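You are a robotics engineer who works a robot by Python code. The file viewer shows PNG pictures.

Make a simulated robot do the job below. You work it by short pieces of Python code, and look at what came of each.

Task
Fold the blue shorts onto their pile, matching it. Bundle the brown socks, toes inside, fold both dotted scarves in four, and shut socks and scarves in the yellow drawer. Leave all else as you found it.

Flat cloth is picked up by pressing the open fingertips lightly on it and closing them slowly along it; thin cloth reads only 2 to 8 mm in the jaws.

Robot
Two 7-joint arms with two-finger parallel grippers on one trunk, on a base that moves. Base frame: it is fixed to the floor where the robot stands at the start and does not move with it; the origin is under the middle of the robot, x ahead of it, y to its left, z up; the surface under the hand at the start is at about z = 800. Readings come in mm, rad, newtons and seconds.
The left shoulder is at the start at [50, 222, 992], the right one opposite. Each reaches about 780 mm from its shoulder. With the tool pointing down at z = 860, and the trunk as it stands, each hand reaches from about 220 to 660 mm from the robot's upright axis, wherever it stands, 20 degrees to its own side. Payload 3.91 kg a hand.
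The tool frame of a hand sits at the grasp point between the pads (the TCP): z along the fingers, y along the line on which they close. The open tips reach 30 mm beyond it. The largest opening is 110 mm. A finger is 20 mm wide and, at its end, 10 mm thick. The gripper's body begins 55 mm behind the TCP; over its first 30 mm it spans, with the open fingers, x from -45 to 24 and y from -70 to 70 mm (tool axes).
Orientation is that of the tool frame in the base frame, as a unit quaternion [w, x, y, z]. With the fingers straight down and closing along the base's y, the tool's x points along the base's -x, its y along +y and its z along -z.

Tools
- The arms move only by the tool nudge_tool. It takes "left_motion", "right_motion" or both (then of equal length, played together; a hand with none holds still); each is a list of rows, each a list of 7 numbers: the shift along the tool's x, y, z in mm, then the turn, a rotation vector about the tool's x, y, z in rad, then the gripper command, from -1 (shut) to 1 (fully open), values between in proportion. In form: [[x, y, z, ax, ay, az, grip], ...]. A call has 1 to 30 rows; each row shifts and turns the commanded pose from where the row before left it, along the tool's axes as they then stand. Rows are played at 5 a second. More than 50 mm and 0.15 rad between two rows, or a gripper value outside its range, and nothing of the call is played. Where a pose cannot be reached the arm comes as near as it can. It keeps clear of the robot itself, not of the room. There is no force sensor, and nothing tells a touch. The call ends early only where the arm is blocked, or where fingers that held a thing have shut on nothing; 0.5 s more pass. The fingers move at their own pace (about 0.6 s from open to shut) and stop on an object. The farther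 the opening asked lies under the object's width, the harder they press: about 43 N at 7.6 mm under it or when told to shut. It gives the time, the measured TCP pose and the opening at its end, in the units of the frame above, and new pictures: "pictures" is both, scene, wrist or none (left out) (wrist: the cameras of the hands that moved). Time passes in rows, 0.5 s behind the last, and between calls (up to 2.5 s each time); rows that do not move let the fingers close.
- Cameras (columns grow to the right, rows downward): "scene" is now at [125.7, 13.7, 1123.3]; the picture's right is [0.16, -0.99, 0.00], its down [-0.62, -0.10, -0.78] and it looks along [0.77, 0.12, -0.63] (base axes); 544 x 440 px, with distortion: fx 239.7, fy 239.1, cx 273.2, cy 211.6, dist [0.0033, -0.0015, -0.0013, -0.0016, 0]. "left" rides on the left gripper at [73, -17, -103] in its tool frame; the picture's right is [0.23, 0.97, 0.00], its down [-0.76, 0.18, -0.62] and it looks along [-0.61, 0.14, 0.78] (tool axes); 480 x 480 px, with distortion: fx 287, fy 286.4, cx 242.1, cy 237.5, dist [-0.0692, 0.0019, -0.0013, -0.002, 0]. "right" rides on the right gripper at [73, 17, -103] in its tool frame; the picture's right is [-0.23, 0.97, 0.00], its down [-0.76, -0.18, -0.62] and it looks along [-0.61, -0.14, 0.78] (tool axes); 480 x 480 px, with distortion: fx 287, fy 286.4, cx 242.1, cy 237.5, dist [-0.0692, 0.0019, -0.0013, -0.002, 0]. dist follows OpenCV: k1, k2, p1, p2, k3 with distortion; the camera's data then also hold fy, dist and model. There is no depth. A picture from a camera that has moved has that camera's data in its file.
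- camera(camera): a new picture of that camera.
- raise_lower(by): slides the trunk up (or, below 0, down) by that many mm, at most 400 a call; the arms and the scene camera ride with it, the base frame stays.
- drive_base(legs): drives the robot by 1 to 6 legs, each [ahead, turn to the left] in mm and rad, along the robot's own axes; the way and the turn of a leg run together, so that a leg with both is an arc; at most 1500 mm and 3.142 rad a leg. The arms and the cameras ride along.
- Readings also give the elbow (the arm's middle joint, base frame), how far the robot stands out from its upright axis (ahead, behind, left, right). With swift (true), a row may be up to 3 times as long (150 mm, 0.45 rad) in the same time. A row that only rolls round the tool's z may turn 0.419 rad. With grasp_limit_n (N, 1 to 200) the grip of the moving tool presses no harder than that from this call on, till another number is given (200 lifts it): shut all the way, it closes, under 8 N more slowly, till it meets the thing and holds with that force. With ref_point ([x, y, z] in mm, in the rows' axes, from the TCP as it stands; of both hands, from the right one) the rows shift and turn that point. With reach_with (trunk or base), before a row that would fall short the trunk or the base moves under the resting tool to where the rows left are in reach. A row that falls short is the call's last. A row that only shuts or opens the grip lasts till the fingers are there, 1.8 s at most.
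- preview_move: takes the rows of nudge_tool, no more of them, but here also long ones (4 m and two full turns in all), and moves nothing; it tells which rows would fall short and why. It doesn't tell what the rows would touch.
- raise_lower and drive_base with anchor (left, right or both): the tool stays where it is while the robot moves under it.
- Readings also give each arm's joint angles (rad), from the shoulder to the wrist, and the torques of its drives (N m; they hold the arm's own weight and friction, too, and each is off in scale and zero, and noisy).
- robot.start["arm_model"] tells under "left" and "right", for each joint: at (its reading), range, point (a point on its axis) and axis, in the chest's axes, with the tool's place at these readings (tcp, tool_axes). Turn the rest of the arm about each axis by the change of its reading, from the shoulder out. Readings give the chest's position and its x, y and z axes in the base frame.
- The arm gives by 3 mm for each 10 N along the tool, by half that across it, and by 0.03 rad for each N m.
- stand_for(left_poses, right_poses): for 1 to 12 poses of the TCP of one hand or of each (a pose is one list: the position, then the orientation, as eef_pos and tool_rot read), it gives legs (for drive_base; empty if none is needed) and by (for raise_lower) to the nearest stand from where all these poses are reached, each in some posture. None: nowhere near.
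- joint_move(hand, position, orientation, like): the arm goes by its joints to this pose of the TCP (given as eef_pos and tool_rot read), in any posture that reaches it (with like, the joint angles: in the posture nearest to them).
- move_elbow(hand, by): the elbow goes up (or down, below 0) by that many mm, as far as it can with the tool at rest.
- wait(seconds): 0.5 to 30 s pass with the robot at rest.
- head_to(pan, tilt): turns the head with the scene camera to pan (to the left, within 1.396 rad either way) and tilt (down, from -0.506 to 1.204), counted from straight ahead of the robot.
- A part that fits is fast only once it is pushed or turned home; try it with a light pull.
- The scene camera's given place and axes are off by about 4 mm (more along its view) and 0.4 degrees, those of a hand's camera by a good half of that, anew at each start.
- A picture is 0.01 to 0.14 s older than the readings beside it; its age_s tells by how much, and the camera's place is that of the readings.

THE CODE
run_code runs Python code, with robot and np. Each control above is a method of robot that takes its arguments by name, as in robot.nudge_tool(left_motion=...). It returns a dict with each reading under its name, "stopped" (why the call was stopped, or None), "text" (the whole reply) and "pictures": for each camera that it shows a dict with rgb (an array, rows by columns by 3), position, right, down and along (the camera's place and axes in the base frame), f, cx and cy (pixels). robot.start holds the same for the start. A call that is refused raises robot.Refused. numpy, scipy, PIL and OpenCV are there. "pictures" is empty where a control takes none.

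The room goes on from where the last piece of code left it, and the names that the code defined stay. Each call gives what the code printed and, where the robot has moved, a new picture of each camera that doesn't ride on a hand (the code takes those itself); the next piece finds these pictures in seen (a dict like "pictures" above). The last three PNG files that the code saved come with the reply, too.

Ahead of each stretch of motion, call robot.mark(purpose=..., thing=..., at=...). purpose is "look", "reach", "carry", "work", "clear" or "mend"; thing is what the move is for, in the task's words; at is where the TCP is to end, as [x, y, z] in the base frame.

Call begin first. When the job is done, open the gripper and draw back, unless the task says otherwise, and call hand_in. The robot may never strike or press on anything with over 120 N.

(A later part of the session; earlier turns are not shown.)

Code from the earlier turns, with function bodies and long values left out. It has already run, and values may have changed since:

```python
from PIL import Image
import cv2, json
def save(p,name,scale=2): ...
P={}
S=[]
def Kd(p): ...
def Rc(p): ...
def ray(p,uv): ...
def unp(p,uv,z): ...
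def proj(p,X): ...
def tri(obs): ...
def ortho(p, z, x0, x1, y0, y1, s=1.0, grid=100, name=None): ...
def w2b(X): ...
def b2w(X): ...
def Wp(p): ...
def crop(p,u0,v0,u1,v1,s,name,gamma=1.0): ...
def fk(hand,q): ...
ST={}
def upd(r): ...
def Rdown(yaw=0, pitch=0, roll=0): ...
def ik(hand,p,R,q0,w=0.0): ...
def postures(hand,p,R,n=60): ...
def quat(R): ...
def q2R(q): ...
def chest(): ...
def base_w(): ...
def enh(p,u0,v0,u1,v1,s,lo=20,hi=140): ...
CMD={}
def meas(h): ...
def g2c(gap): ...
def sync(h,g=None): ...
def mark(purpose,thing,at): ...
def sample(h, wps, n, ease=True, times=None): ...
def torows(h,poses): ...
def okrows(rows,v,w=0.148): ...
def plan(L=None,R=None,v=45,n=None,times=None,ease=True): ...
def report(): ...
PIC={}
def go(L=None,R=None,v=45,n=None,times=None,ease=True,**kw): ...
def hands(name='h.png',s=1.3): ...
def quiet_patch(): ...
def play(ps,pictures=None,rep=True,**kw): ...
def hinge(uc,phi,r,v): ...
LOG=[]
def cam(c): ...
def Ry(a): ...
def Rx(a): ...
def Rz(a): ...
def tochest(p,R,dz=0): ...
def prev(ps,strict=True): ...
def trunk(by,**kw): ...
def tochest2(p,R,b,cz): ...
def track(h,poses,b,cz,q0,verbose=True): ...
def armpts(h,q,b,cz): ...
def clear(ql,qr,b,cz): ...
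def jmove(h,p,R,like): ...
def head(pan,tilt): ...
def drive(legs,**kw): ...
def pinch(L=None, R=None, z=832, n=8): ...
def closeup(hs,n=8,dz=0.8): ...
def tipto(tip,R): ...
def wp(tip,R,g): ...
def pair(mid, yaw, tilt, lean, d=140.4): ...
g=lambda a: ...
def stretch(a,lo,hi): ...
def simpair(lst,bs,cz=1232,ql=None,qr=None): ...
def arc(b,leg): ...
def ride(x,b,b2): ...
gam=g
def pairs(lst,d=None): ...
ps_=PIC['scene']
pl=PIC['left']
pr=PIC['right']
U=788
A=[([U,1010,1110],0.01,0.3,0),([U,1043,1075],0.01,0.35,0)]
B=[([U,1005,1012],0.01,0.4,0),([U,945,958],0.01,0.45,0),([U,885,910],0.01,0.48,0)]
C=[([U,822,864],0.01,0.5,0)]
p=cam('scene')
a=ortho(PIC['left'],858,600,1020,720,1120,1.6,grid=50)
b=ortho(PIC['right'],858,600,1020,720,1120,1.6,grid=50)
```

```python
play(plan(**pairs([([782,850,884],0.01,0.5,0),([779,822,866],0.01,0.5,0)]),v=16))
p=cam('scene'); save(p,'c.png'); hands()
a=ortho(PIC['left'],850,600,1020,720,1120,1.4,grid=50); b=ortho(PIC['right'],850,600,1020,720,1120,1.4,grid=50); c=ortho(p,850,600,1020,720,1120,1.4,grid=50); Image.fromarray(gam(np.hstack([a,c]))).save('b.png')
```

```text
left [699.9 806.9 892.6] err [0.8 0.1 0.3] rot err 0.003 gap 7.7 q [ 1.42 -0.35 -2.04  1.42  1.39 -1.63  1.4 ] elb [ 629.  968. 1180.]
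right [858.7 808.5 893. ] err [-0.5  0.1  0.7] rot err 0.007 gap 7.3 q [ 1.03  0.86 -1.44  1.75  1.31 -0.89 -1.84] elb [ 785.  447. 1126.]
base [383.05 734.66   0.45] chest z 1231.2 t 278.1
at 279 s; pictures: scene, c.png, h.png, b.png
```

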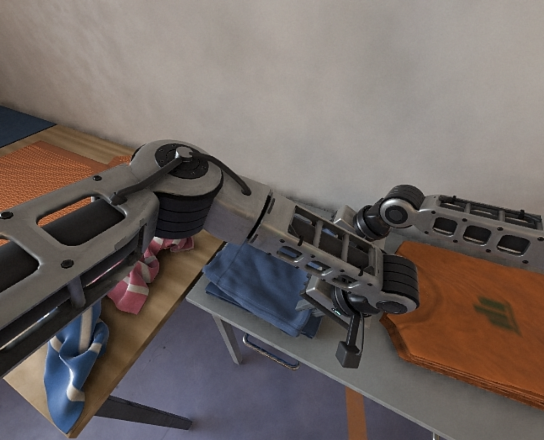

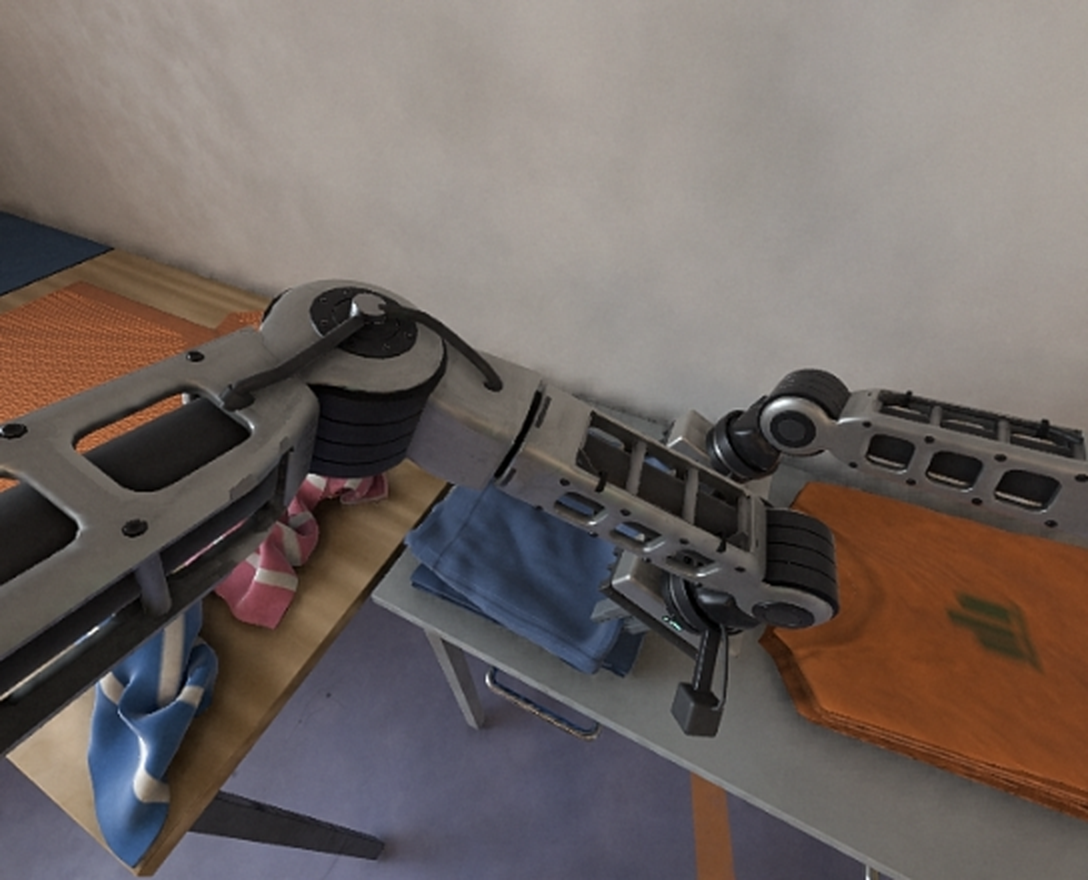

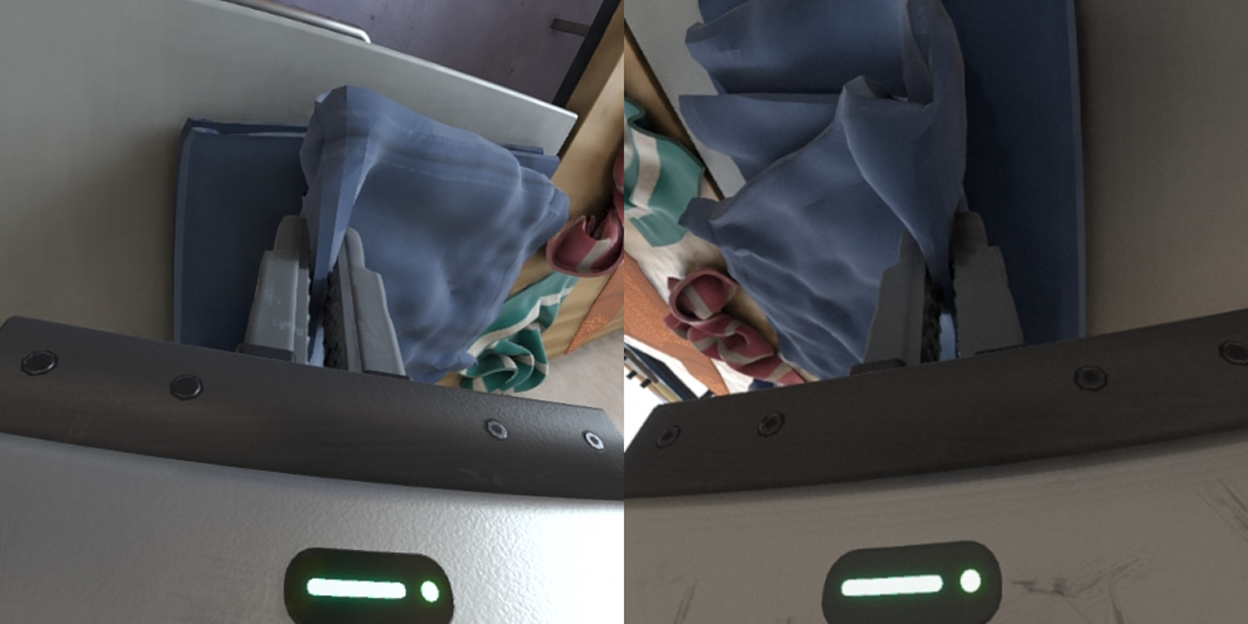

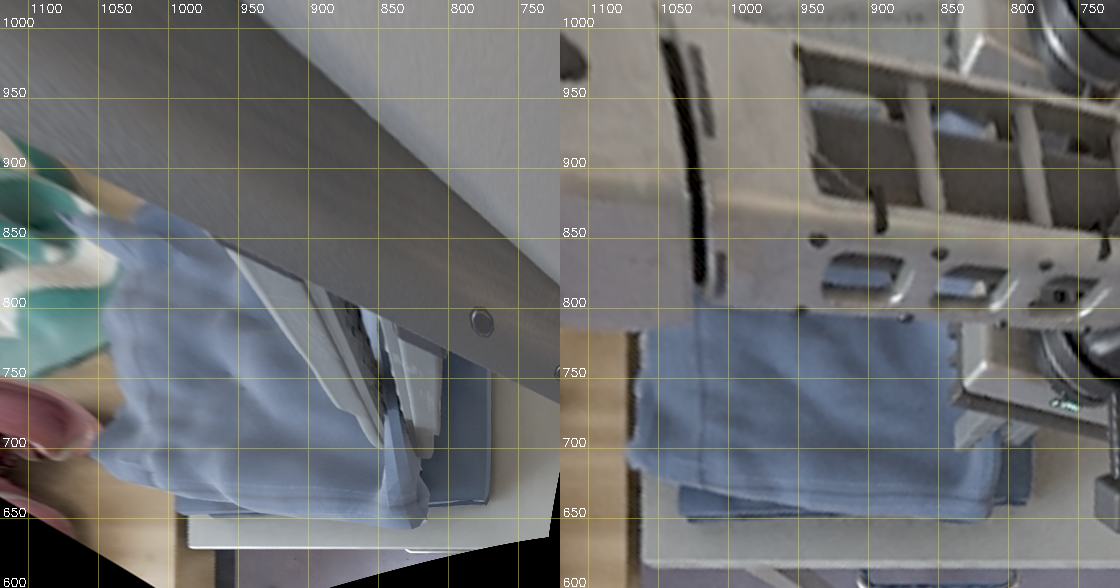

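```python
ps=plan(**pairs([([779,809,865],0.07,0.42,0)]),n=4); prev(ps); play(ps,rep=False)
mark("clear","blue shorts",[860,760,960])
W=pairs([([779,800,867],0.07,0.36,0),([780,762,868],0.05,0.17,0),([780,752,925],0.05,0.1,0)])
for k in W: W[k]=[(p,R,40) for p,R,g in W[k]]
ps=plan(**W,n=14,times=[4,9,14]); prev(ps); play(ps)
p=cam('scene'); save(p,'c.png'); hands()
```

```text
4 rows: every row is in reach
14 rows: every row is in reach
left [701.  745.3 955.1] err [0.7 0.3 0.2] rot err 0.005 gap 39.9 q [ 1.47 -0.24 -1.77  1.57  1.46 -1.49  1.43] elb [ 629. 1001. 1196.]
right [860.1 753.1 955.2] err [0.1 0.1 0.3] rot err 0.005 gap 40.2 q [ 1.26  0.87 -1.46  1.85  1.36 -1.4  -1.77] elb [ 800.  452. 1168.]
base [383.05 734.66   0.45] chest z 1229.5 t 283.2
at 283 s; pictures: scene, c.png, h.png
```

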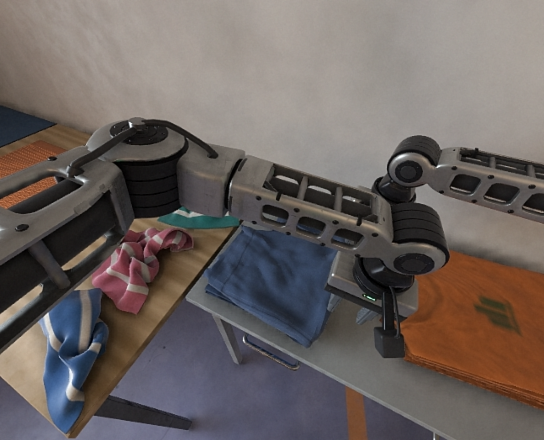

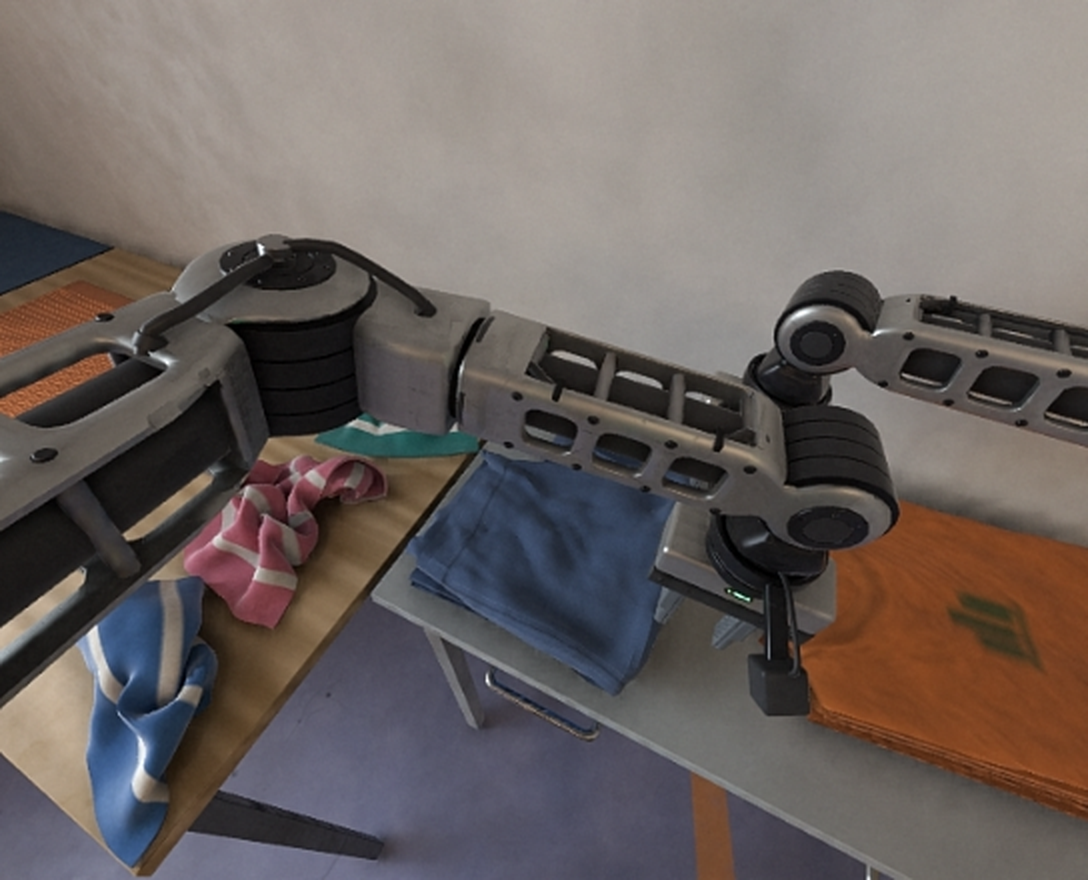

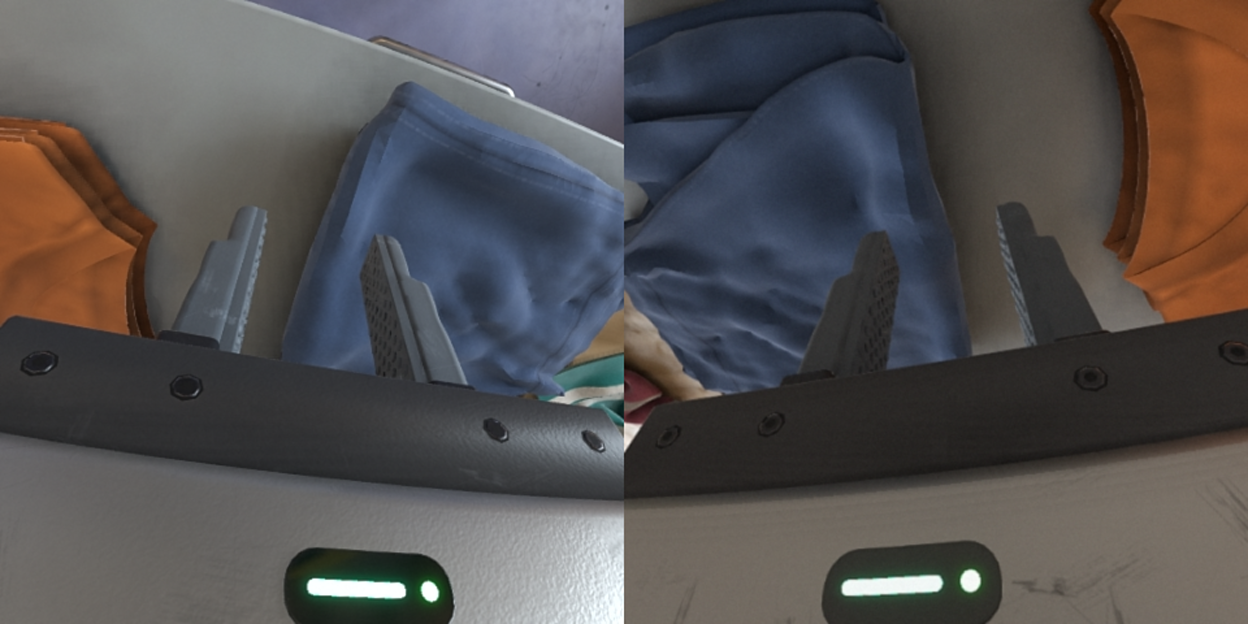

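```python
def rel(p,R=None):
    b=base_w(); P=np.array([b[0],b[1],0])+Rz(b[2])@np.array(p,float)
    return (P,Rz(b[2])@R) if R is not None else P
pl,Rl=rel([370,260,1000],Rdown(0)); pr,Rr=rel([380,-260,1000],Rdown(0.8))
ps=plan(L=[([690,820,1010],None,None),(pl,Rl,None)],R=[([850,730,1000],None,None),(pr,Rr,None)],times=[1,4]); prev(ps); play(ps)
p=cam('scene'); save(p,'c.png')
im=gam(ortho(p,852,580,1050,700,1130,2,grid=50))
pile=np.array([[656,1037],[662,785],[921,787],[928,975],[850,1037]])
def ov(im,pts,x1,y1,s,col=(255,0,0),closed=True):
    im=np.ascontiguousarray(im); q=np.c_[(y1-np.array(pts)[:,1])*s,(x1-np.array(pts)[:,0])*s].astype(np.int32); cv2.polylines(im,[q],closed,col,1); return im
Image.fromarray(ov(im,pile,1050,1130,2)).save('b.png')
```

```text
20 rows: every row is in reach
left [ 604.1 1128.8  999.9] err [-0.2 -0.3 -0.1] rot err 0.008 gap 39.9 q [ 1.58  1.15 -1.72  2.13  1.49 -1.44  0.98] elb [ 348. 1257. 1227.]
right [ 838.2  664.8 1000.7] err [0.1 0.3 0.7] rot err 0.005 gap 40.2 q [ 1.26  1.13 -1.35  2.09  1.43 -1.58  0.14] elb [ 767.  385. 1190.]
base [383.06 734.56   0.45] chest z 1229.8 t 287.7
at 288 s; pictures: scene, c.png, b.png
```

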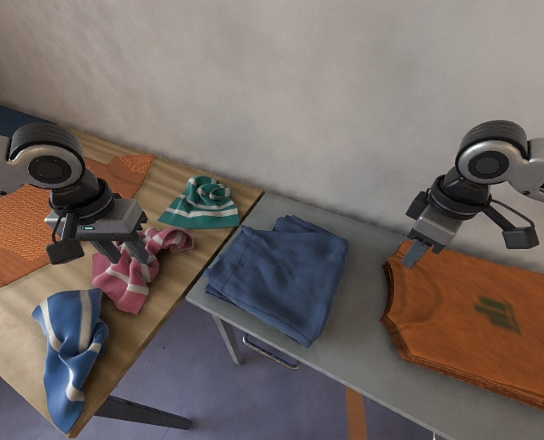

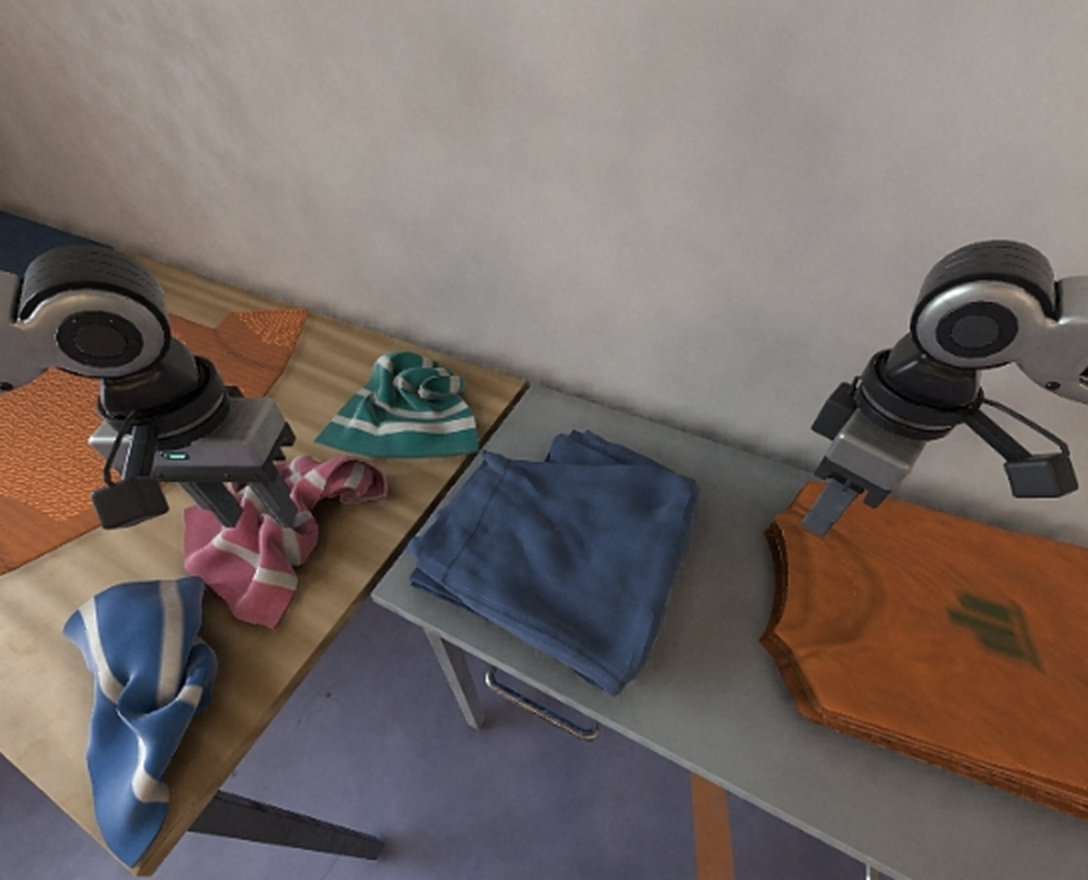

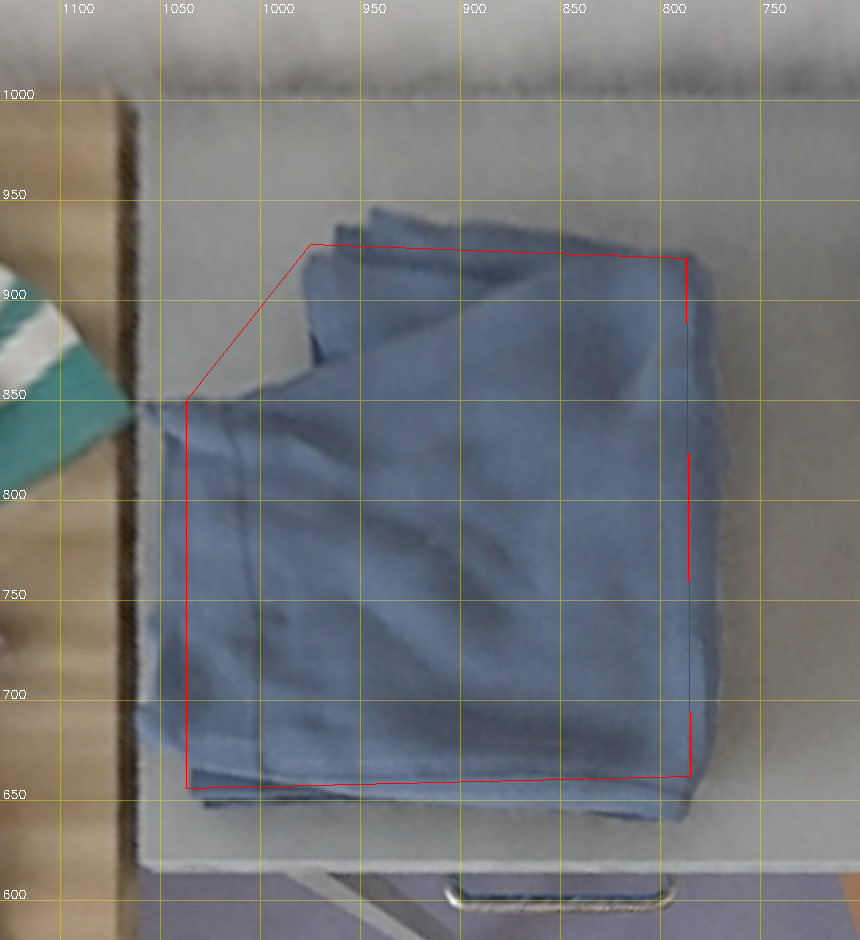

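```python
mark("reach","yellow drawer",[585,430,765])
drive([[-340,-0.45]])
p=head(-0.3,0.85); save(p,'a.png')
```

```text
left [ 422.9  919.5 1000. ] err [0. 0. 0.] rot err 0.000 gap 39.9 q [ 1.57  1.15 -1.72  2.13  1.49 -1.44  0.98] elb [ 248. 1147. 1227.]
right [429.3 398.9 999.8] err [0. 0. 0.] rot err 0.000 gap 40.2 q [ 1.26  1.13 -1.35  2.09  1.43 -1.58  0.14] elb [ 243.  178. 1190.]
base [ 51.81 662.51  -0.01] chest z 1229.8 t 290.2
at 291 s; pictures: scene, a.png
```

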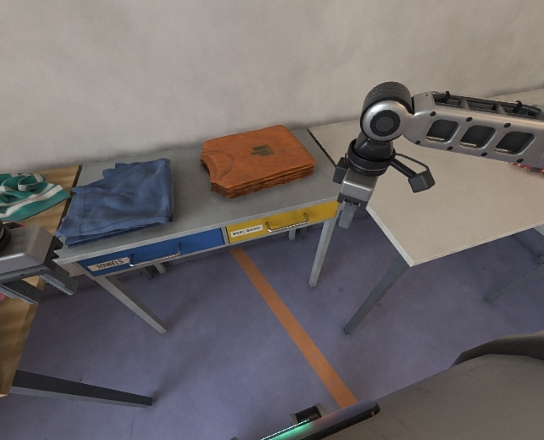

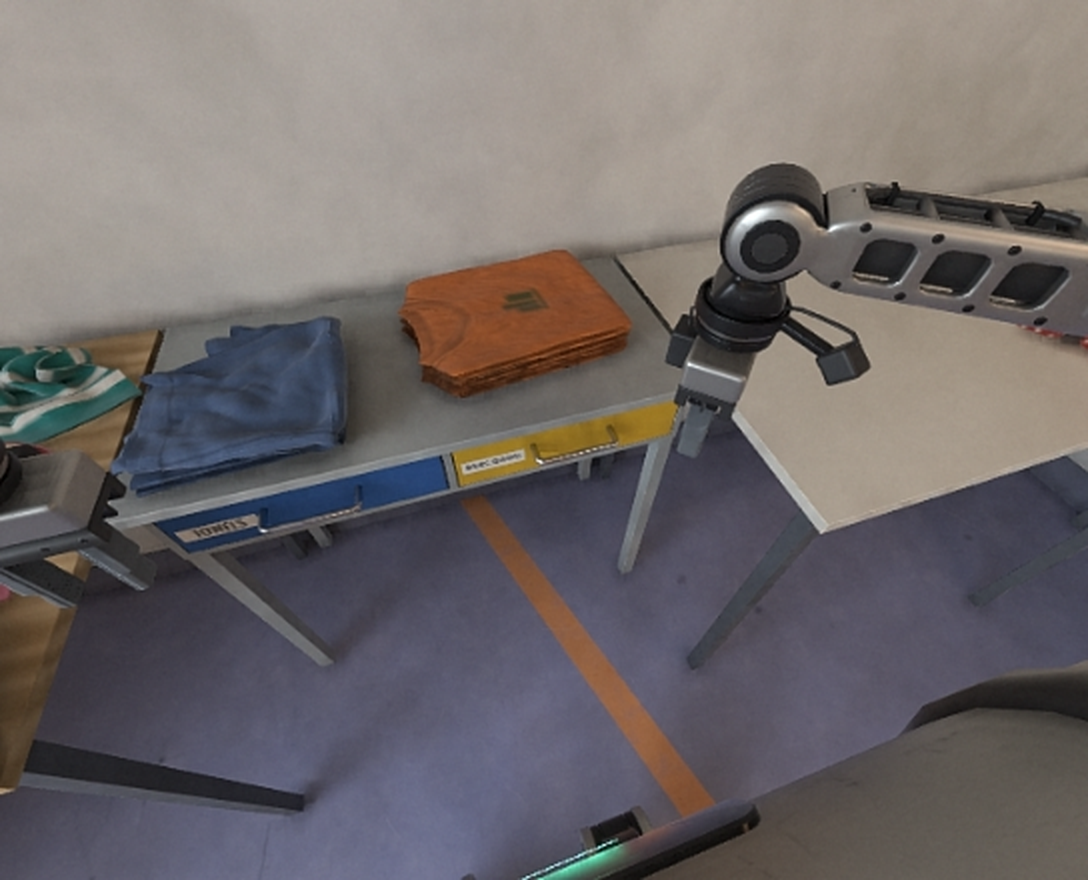

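```python
p=PIC['scene']; q=Wp(S[8]); q2=Wp(P['scene'])
a=cv2.resize(p['rgb'][190:255,220:350],None,fx=8,fy=8,interpolation=cv2.INTER_LANCZOS4)
b=cv2.resize(q['rgb'][70:135,115:245],None,fx=8,fy=8,interpolation=cv2.INTER_LANCZOS4)
Image.fromarray(np.vstack([a,b])).save('a.png')
cam('right'); save(PIC['right'],'b.png')
print(tri([(p,(410,266)),(q,(219,179))]))
```

```text
(array([357.46, 207.25, 785.38]), [array([-0.1, -0.4]), array([-0.1,  0.4])])
at 291 s; pictures: a.png, b.png
```

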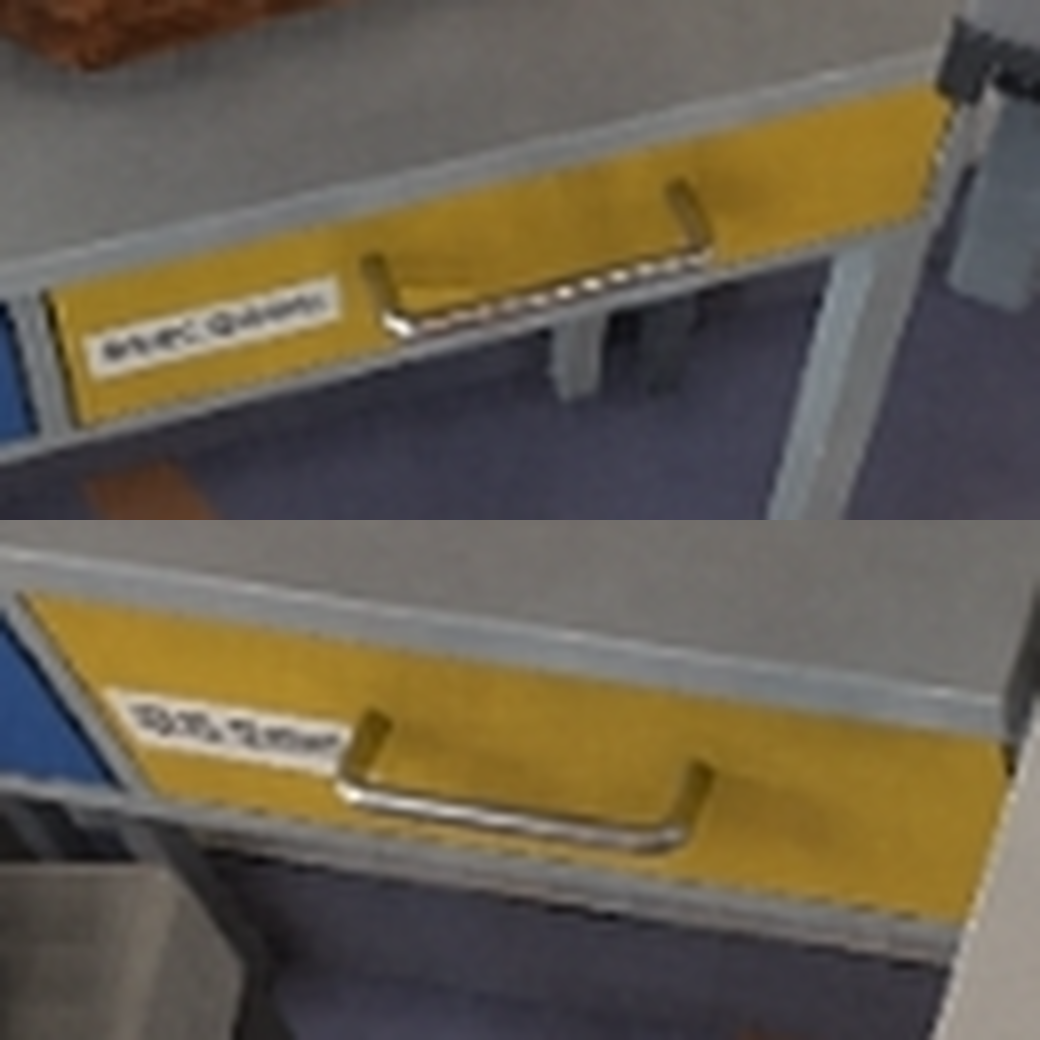

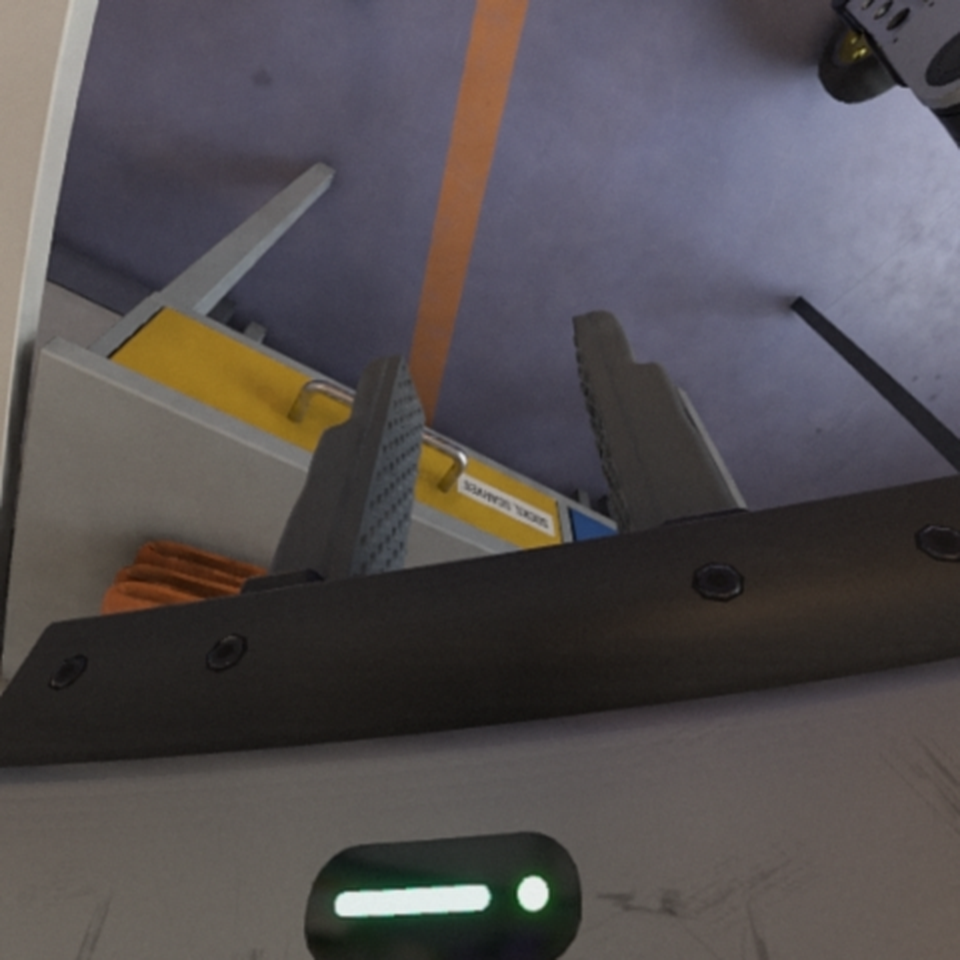

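```python
h=PIC['right']
A=lambda x,y:(220+(x+.5)/8-.5,190+(y+.5)/8-.5); B=lambda x,y:(115+(x+.5)/8-.5,70+(y-520+.5)/8-.5); H=lambda x,y:(x/2-.25,y/2-.25)
for n,a,b,c in [('left bend',(398,326),(348,790),(463,455)),('right bend',(703,255),(675,838),(311,384)),('left foot',(373,263),(377,717),(446,486)),('right foot',(679,187),(700,770),(295,416)),('bottom left',(82,428),(150,797),(558,505))]:
    print(n,tri([(p,A(*a)),(q,B(*b)),(h,H(*c))]))
print('br',tri([(p,A(915,213)),(h,H(163,309))]))
print('top corner',tri([(q,B(1000,700)),(h,H(45,347))]))
```

```text
left bend (array([631.4 , 505.83, 705.5 ]), [array([0.8, 0.7]), array([0.6, 0.9]), array([0.5, 3.4])])
right bend (array([633.6 , 367.63, 704.02]), [array([ 0.8, -0.3]), array([0.4, 1. ]), array([1.6, 2.5])])
left foot (array([667.52, 507.52, 707.74]), [array([0.4, 0.2]), array([0. , 1.2]), array([-0.6,  2.5])])
right foot (array([666.85, 366.27, 708.96]), [array([0.6, 0.3]), array([0.3, 0.7]), array([0.5, 2.6])])
bottom left (array([666.46, 642.74, 645.73]), [array([-0. , -0.2]), array([ 0.1, -0. ]), array([ 0.3, -0.2])])
br (array([692.56, 219.31, 610.55]), [array([0.1, 0.2]), array([-0.2,  0.5])])
top corner (array([625.9 , 217.57, 805.81]), [array([-0.2,  0.9]), array([-1.3,  1.6])])
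at 291 s; pictures: none, as the robot has not moved
```

```python
for n,a,c in [('left bend',(398,326),(463,455)),('right bend',(703,255),(311,384)),('left foot',(373,263),(446,486)),('right foot',(679,187),(295,416)),('bottom left',(82,428),(558,505))]:
    print(n,tri([(p,A(*a)),(h,H(*c))]))
print('table corner at z800',unp(p,[(411,265)],800),unp(q,[(219,178.5)],800))
print('leg feet',unp(p,[(347,333),(312,286),(163,332)],0), unp(h,[H(325,170),H(797,300)],0))
print(tri([(p,(312,286)),(h,H(325,168))]))
```

```text
left bend (array([636.18, 505.7 , 696.61]), [array([0.4, 1.1]), array([-0.8,  2.2])])
right bend (array([643.16, 364.05, 687.82]), [array([0.2, 0.4]), array([-0.3,  0.8])])
left foot (array([668.44, 507.77, 703.47]), [array([0.2, 0.8]), array([-0.6,  1.4])])
right foot (array([673.42, 363.98, 698.75]), [array([0.2, 0.7]), array([-0.6,  1.4])])
bottom left (array([667.09, 642.8 , 645.  ]), [array([-0. , -0.2]), array([ 0.1, -0.3])])
table corner at z800 [[353.08 214.7  800.  ]] [[352.77 202.42 800.  ]]
leg feet [[ 387.7   170.14    0.  ]
 [ 677.65  241.19    0.  ]
 [ 677.54 1077.43    0.  ]] [[ 681.21  228.82    0.  ]
 [ 387.74 1124.      0.  ]]
(array([698.92, 221.2 , -63.79]), [array([0.4, 0.4]), array([0. , 0.8])])
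at 291 s; pictures: none, as the robot has not moved
```

```python
H1=PIC['right']
T=np.radians(25); RH=Ry(-(np.pi/2-T))@Rdown(np.pi/2); zt=RH[:,2]
bar=np.array([632,436,706.])
ps=plan(R=[([450,425,870],Ry(-0.6)@Rdown(1.3),55),(bar-100*zt,RH,60)],times=[1,2]); prev(ps); play(ps)
save(cam('right'),'b.png')
```

```text
13 rows: every row is in reach
left [422.7 919.5 999.8] err [-0.2 -0.  -0.2] rot err 0.002 gap 39.9 q [ 1.58  1.15 -1.72  2.13  1.49 -1.44  0.98] elb [ 248. 1147. 1227.]
right [542.  435.4 748.1] err [ 0.7 -0.6 -0.2] rot err 0.005 gap 59.8 q [ 0.62  0.67 -1.64  1.36 -0.75 -0.87  0.59] elb [ 247.  269. 1030.]
base [ 51.42 662.43  -0.01] chest z 1229.2 t 295.2
at 295 s; pictures: scene, b.png
```

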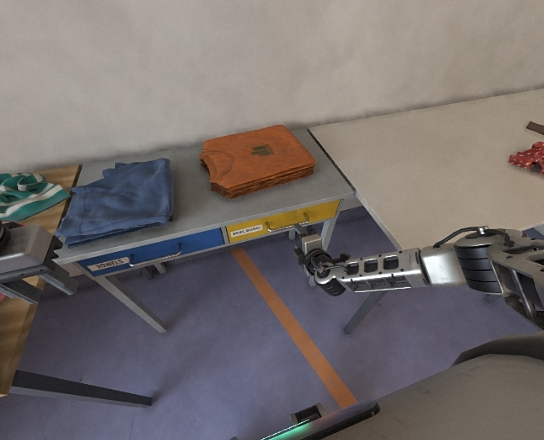

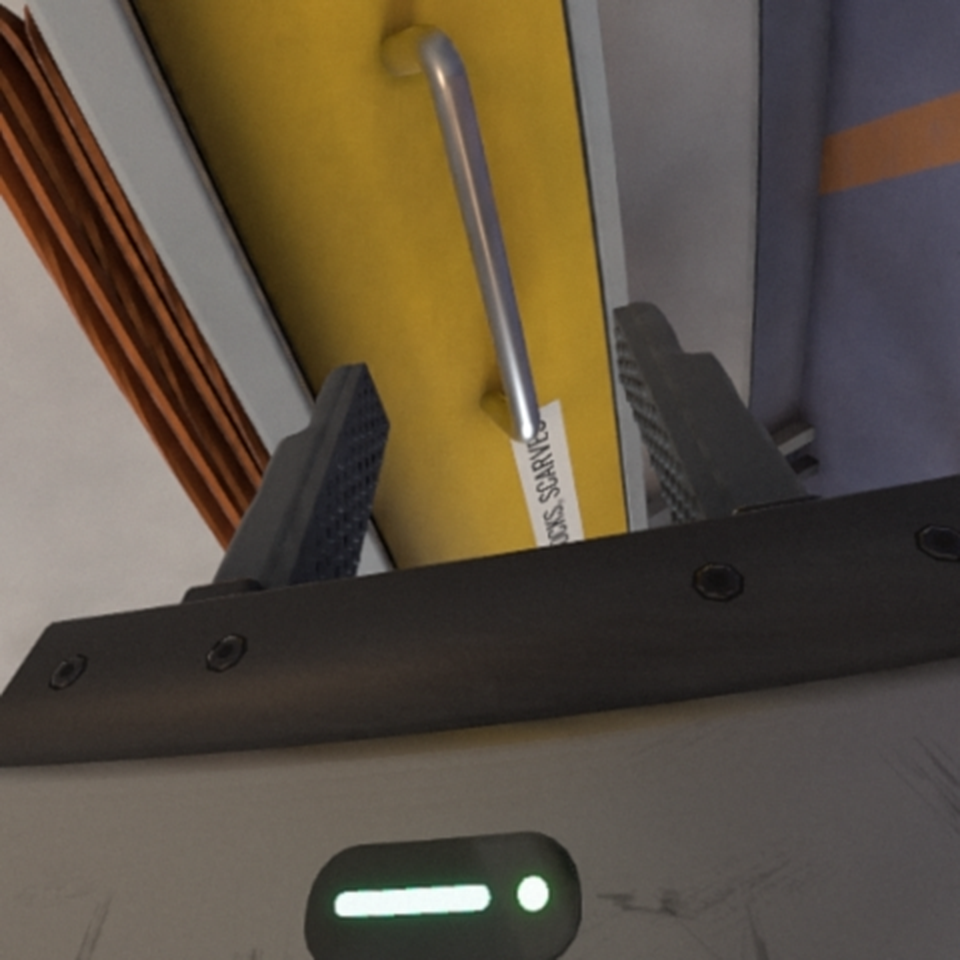

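```python
H2=PIC['right']
for n,a,c in [('left bend',(527,432),(463,455)),('right bend',(440,55),(311,384)),('left foot',(495,404),(446,486)),('right foot',(403,53),(295,416))]:
    print(n,tri([(H2,H(*a)),(H1,H(*c))]))
def onu(p,uv,u):
    v=ray(p,uv); o=p['position']; return o+v*((u-o[0])/v[:,0])[:,None]
print('front top/bottom',onu(H2,[H(210,170),H(584,170)],655)); print('top edge',onu(H2,[H(118,170),H(185,170)],626))
```

```text
left bend (array([628.62, 500.45, 703.1 ]), [array([1.4, 2.3]), array([-1.3,  0.2])])
right bend (array([631.81, 363.46, 702.35]), [array([0.1, 0.5]), array([-0.1, -0.1])])
left foot (array([668.69, 506.31, 700.54]), [array([1.2, 2.1]), array([-1.3,  0.1])])
right foot (array([668.26, 361.78, 701.22]), [array([0.8, 3.4]), array([-1.1, -0.6])])
front top/bottom [[655.   374.67 775.94]
 [655.   413.09 645.31]]
top edge [[626.   366.11 797.07]
 [626.   371.14 781.87]]
at 295 s; pictures: none, as the robot has not moved
```

```python
bar=np.array([630,433,702.])
ps=plan(R=[(bar-45*zt,RH,38),(bar-10*zt,None,36)],v=20); prev(ps); play(ps,rep=False)
go(R=[(None,None,0)],n=1)
mark("work","yellow drawer",bar-10*zt-[230,0,0])
p0=CMD['right'][0].copy()
ps=plan(R=[(p0-[220,0,0],None,None)],v=22); prev(ps); play(ps)
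print(ST['right_joint torques'])
save(cam('scene'),'a.png')
```

```text
7 rows: every row is in reach
left [422.5 919.5 999.9] err [-0.3  0.  -0.1] rot err 0.000 gap 39.9 q [ 1.57  1.15 -1.72  2.13  1.49 -1.44  0.98] elb [ 248. 1147. 1227.]
right [623.2 432.3 709.4] err [ 2.2 -0.7  3.2] rot err 0.007 gap 11.5 q [ 0.69  0.37 -1.63  0.74 -0.93 -0.61  0.89] elb [ 284.  350. 1009.]
base [ 51.42 662.43  -0.01] chest z 1229.9 t 297.5
12 rows: every row is in reach
left [422.4 919.6 999.9] err [-0.4  0.1 -0.1] rot err 0.000 gap 39.9 q [ 1.58  1.15 -1.72  2.13  1.49 -1.44  0.98] elb [ 248. 1147. 1227.]
right [404.5 432.  709.2] err [ 3.6 -1.   3. ] rot err 0.009 gap 11.5 q [ 0.37  0.74 -1.71  1.48 -0.98 -1.13  0.73] elb [ 187.  255. 1011.]
base [ 51.42 662.43  -0.01] chest z 1229.4 t 300.3
[2.28, 2.92, 0.17, 2.47, 0.49, 0.5, 0.12]
at 300 s; pictures: scene, a.png
```

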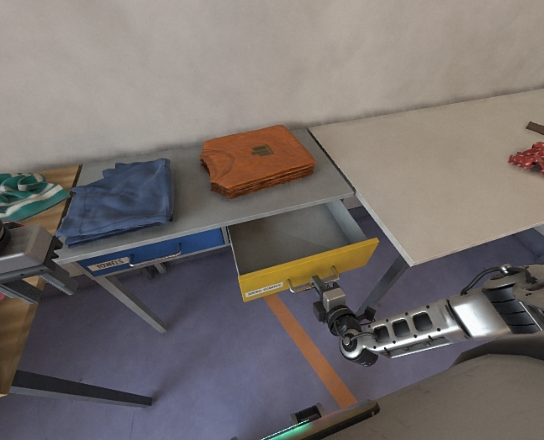

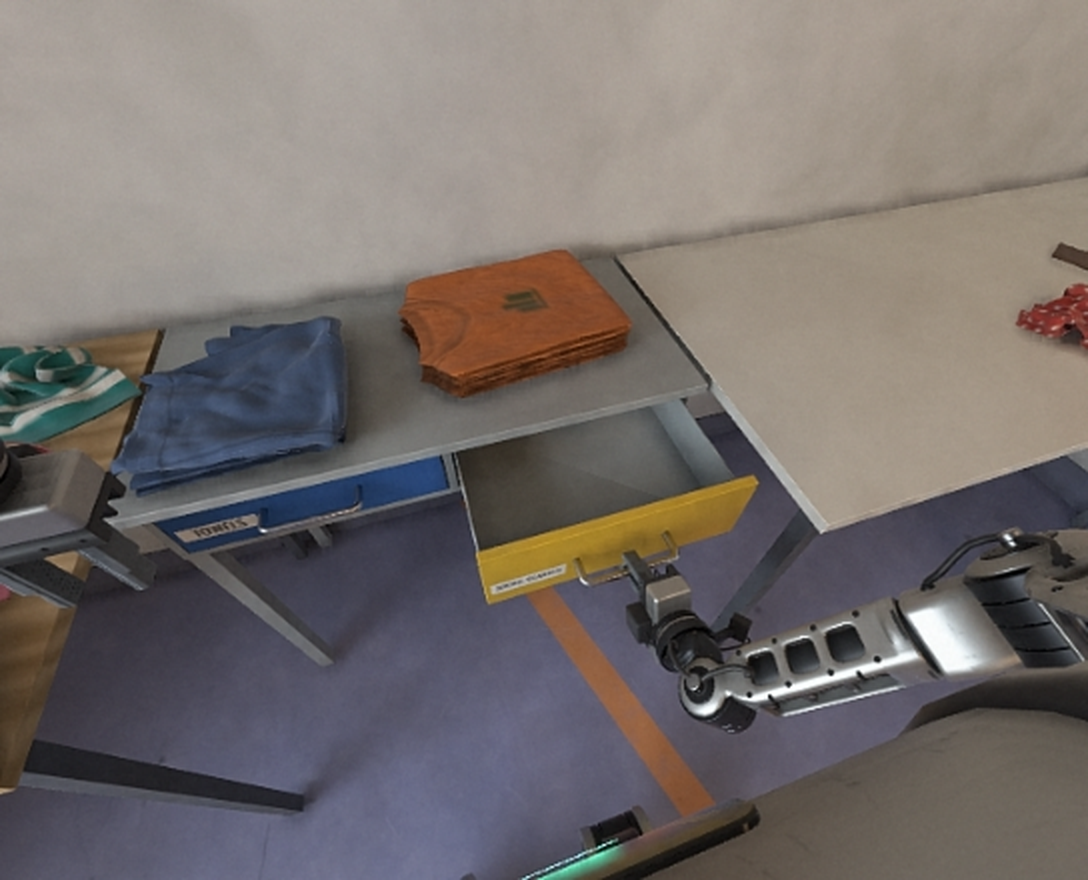

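```python
for d in [255,275,292,308,324]:
    go(R=[(p0-[d,0,-2],None,None)],n=2,rep=False)
    e=meas('right')[0]-CMD['right'][0]; print(d,e,ST['right_finger_gap'],ST['right_joint torques'])
    if e[0]>6.5: break
report(); save(cam('scene'),'a.png')
```

```text
255 [ 2.12 -1.12  0.97] 11.5 [2.9, 2.54, 0.93, 3.23, -0.09, 0.01, 0.06]
275 [ 2.76 -1.07  0.97] 11.5 [1.71, 2.34, 0.29, 4.03, -0.16, 0.18, 0.07]
292 [ 2.76 -1.08  0.97] 11.5 [1.41, 2.61, -0.03, 3.87, -0.22, 0.26, 0.1]
308 [ 2.38 -1.18  0.87] 11.5 [0.99, 2.76, -0.21, 3.75, -0.24, 0.28, 0.14]
["right hand out of reach, approached as far as the arm can: row 2 (row 2: the arm would meet the robot's body; short by 7.0 mm and 0.0 rad)"]
STOPPED None
left [422.6 919.5 999.9] err [-0.3 -0.1 -0.1] rot err 0.000 gap 39.9 q [ 1.58  1.15 -1.72  2.13  1.49 -1.44  0.98] elb [ 248. 1147. 1227.]
right [306.6 431.9 709.1] err [ 9.6 -1.1  0.9] rot err 0.009 gap 11.5 q [ 0.21  0.78 -1.78  1.57 -1.11 -1.33  0.76] elb [ 147.  245. 1007.]
base [ 51.3  662.51  -0.01] chest z 1229.6 t 303.7
Traceback (most recent call last):
  File "code82", line 3, in <module>
    go(R=[(p0-[d,0,-2],None,None)],n=2,rep=False)
    ~~^^^^^^^^^^^^^^^^^^^^^^^^^^^^^^^^^^^^^^^^^^^
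  File "code15", line 74, in go
    def go(L=None,R=None,v=45,n=None,times=None,ease=True,**kw): return play(plan(L,R,v,n,times,ease),**kw)
                                                                        ~~~~^^^^^^^^^^^^^^^^^^^^^^^^^^^^^^^
  File "code19", line 15, in play
    raise Exception('stopped')
Exception: stopped
at 304 s; pictures: scene
```

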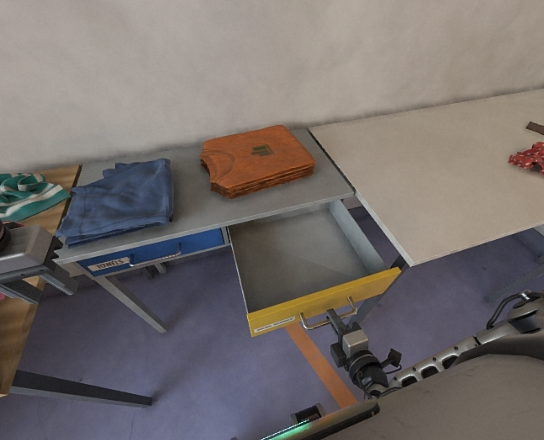

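```python
mark("clear","yellow drawer",[300,430,1000])
go(R=[(None,None,45)],n=1,rep=False)
drive([[-70,0]])
pr,Rr=rel([370,-250,1000],Rdown(0.8))
ps=plan(R=[(CMD['right'][0]+[0,-5,90],Ry(0.25)@CMD['right'][1],None),(pr,Rr,60)],times=[1,3]); prev(ps); play(ps)
DR=cam('scene'); save(DR,'a.png')
sc=[p for c,p in LOG if c=='scene']
for i,p in enumerate(sc): print(i,p['position'].round(),end='; ')
```

```text
left [ 353.3  919.8 1000.1] err [0. 0. 0.] rot err 0.000 gap 39.9 q [ 1.58  1.15 -1.72  2.13  1.49 -1.44  0.98] elb [ 179. 1147. 1227.]
right [236.3 432.8 708.9] err [0. 0. 0.] rot err 0.000 gap 44.4 q [ 0.21  0.78 -1.78  1.58 -1.11 -1.32  0.76] elb [  79.  245. 1008.]
base [-10.7  664.54  -0.  ] chest z 1229.6 t 305.6
14 rows: every row is in reach
left [353.3 919.8 999.9] err [ 0.   0.  -0.2] rot err 0.000 gap 39.9 q [ 1.58  1.15 -1.72  2.13  1.49 -1.44  0.98] elb [ 179. 1147. 1227.]
right [357.9 413.7 999.5] err [-0.4  0.7 -0.5] rot err 0.005 gap 58.4 q [ 1.04  1.05 -1.09  2.1   1.36 -1.71  0.17] elb [ 179.  190. 1155.]
base [-11.09 664.46  -0.  ] chest z 1229.4 t 309.4
0 [ 220.   28. 1328.]; 1 [ 220.   28. 1327.]; 2 [ 220.   28. 1177.]; 3 [ 220.   28. 1178.]; 4 [ 213.   60. 1338.]; 5 [ 217.   79. 1353.]; 6 [ 217.   79. 1353.]; 7 [ 218.   79. 1353.]; 8 [ 218.   79. 1353.]; 9 [ 213. -239. 1353.]; 10 [ 222. -284. 1353.]; 11 [ 222. -284. 1353.]; 12 [ 256. -247. 1353.]; 13 [ 269. -216. 1353.]; 14 [ 227. -201. 1354.]; 15 [ 227. -201. 1354.]; 16 [ 291. -244. 1354.]; 17 [ 291. -244. 1354.]; 18 [ 291. -244. 1354.]; 19 [ 291. -244. 1204.]; 20 [ 290. -244. 1204.]; 21 [ 294. -274. 1204.]; 22 [ 294. -274. 1204.]; 23 [ 294. -274. 1206.]; 24 [ 295. -274. 1344.]; 25 [ 295. -274. 1344.]; 26 [ 292. -250. 1344.]; 27 [ 151. -279. 1344.]; 28 [ 287. -251. 1344.]; 29 [ 287. -251. 1344.];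 30 [ 287. -251. 1344.]; 31 [ 287. -251. 1344.]; 32 [ 263. -225. 1344.]; 33 [ 263. -226. 1304.]; 34 [ 262. -226. 1304.]; 35 [ 263. -225. 1304.]; 36 [ 496.  791. 1350.]; 37 [ 497.  791. 1349.]; 38 [ 497.  791. 1351.]; 39 [ 497.  791. 1350.]; 40 [ 497.  791. 1350.]; 41 [ 177.  662. 1350.]; 42 [ 171.  639. 1346.]; 43 [ 171.  639. 1346.]; 44 [ 102.  639. 1346.]; 45 [ 102.  639. 1346.];
at 309 s; pictures: scene, a.png
```

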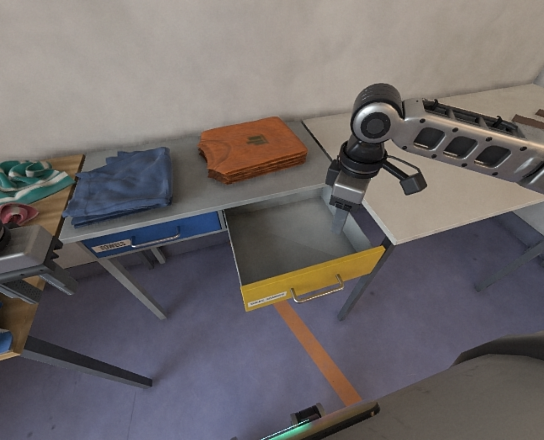

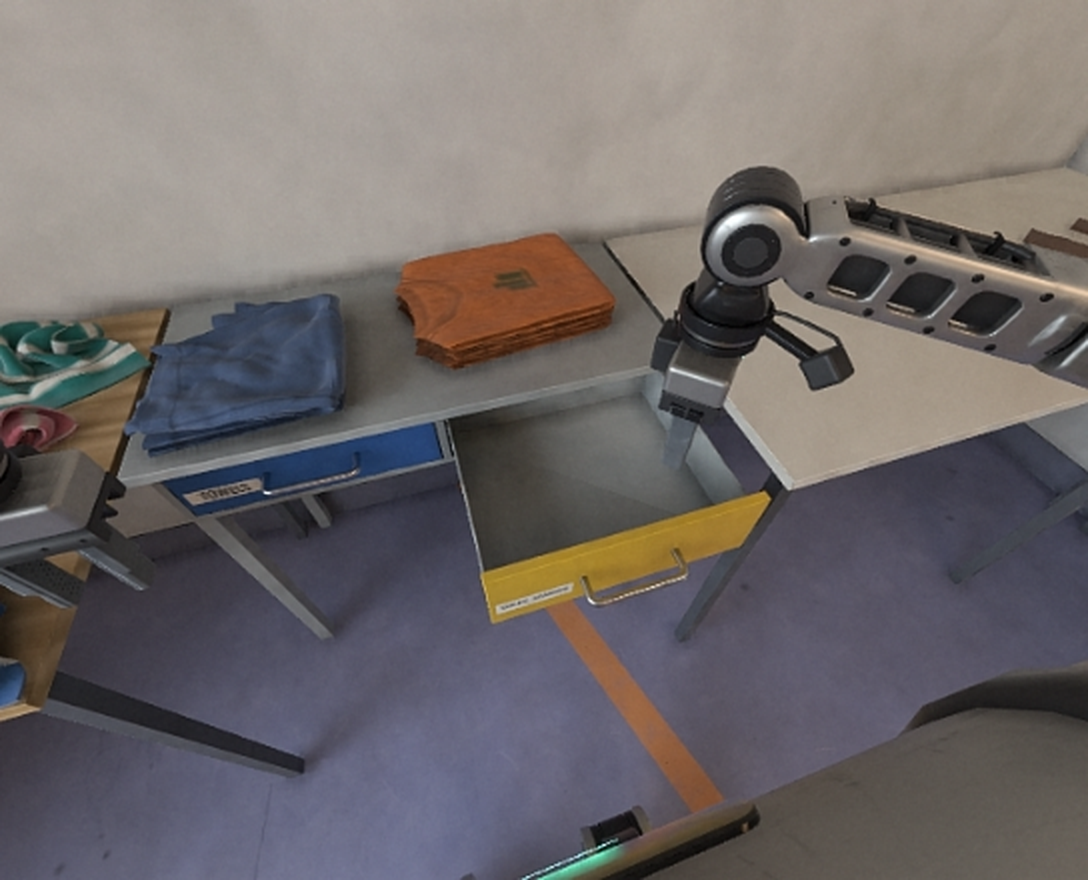

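```python
report()
```

```text
left [353.3 919.8 999.9] err [ 0.   0.  -0.2] rot err 0.000 gap 39.9 q [ 1.58  1.15 -1.72  2.13  1.49 -1.44  0.98] elb [ 179. 1147. 1227.]
right [357.9 413.7 999.5] err [-0.4  0.7 -0.5] rot err 0.005 gap 58.4 q [ 1.04  1.05 -1.09  2.1   1.36 -1.71  0.17] elb [ 179.  190. 1155.]
base [-11.09 664.46  -0.  ] chest z 1229.4 t 309.4
at 309 s; pictures: none, as the robot has not moved
```

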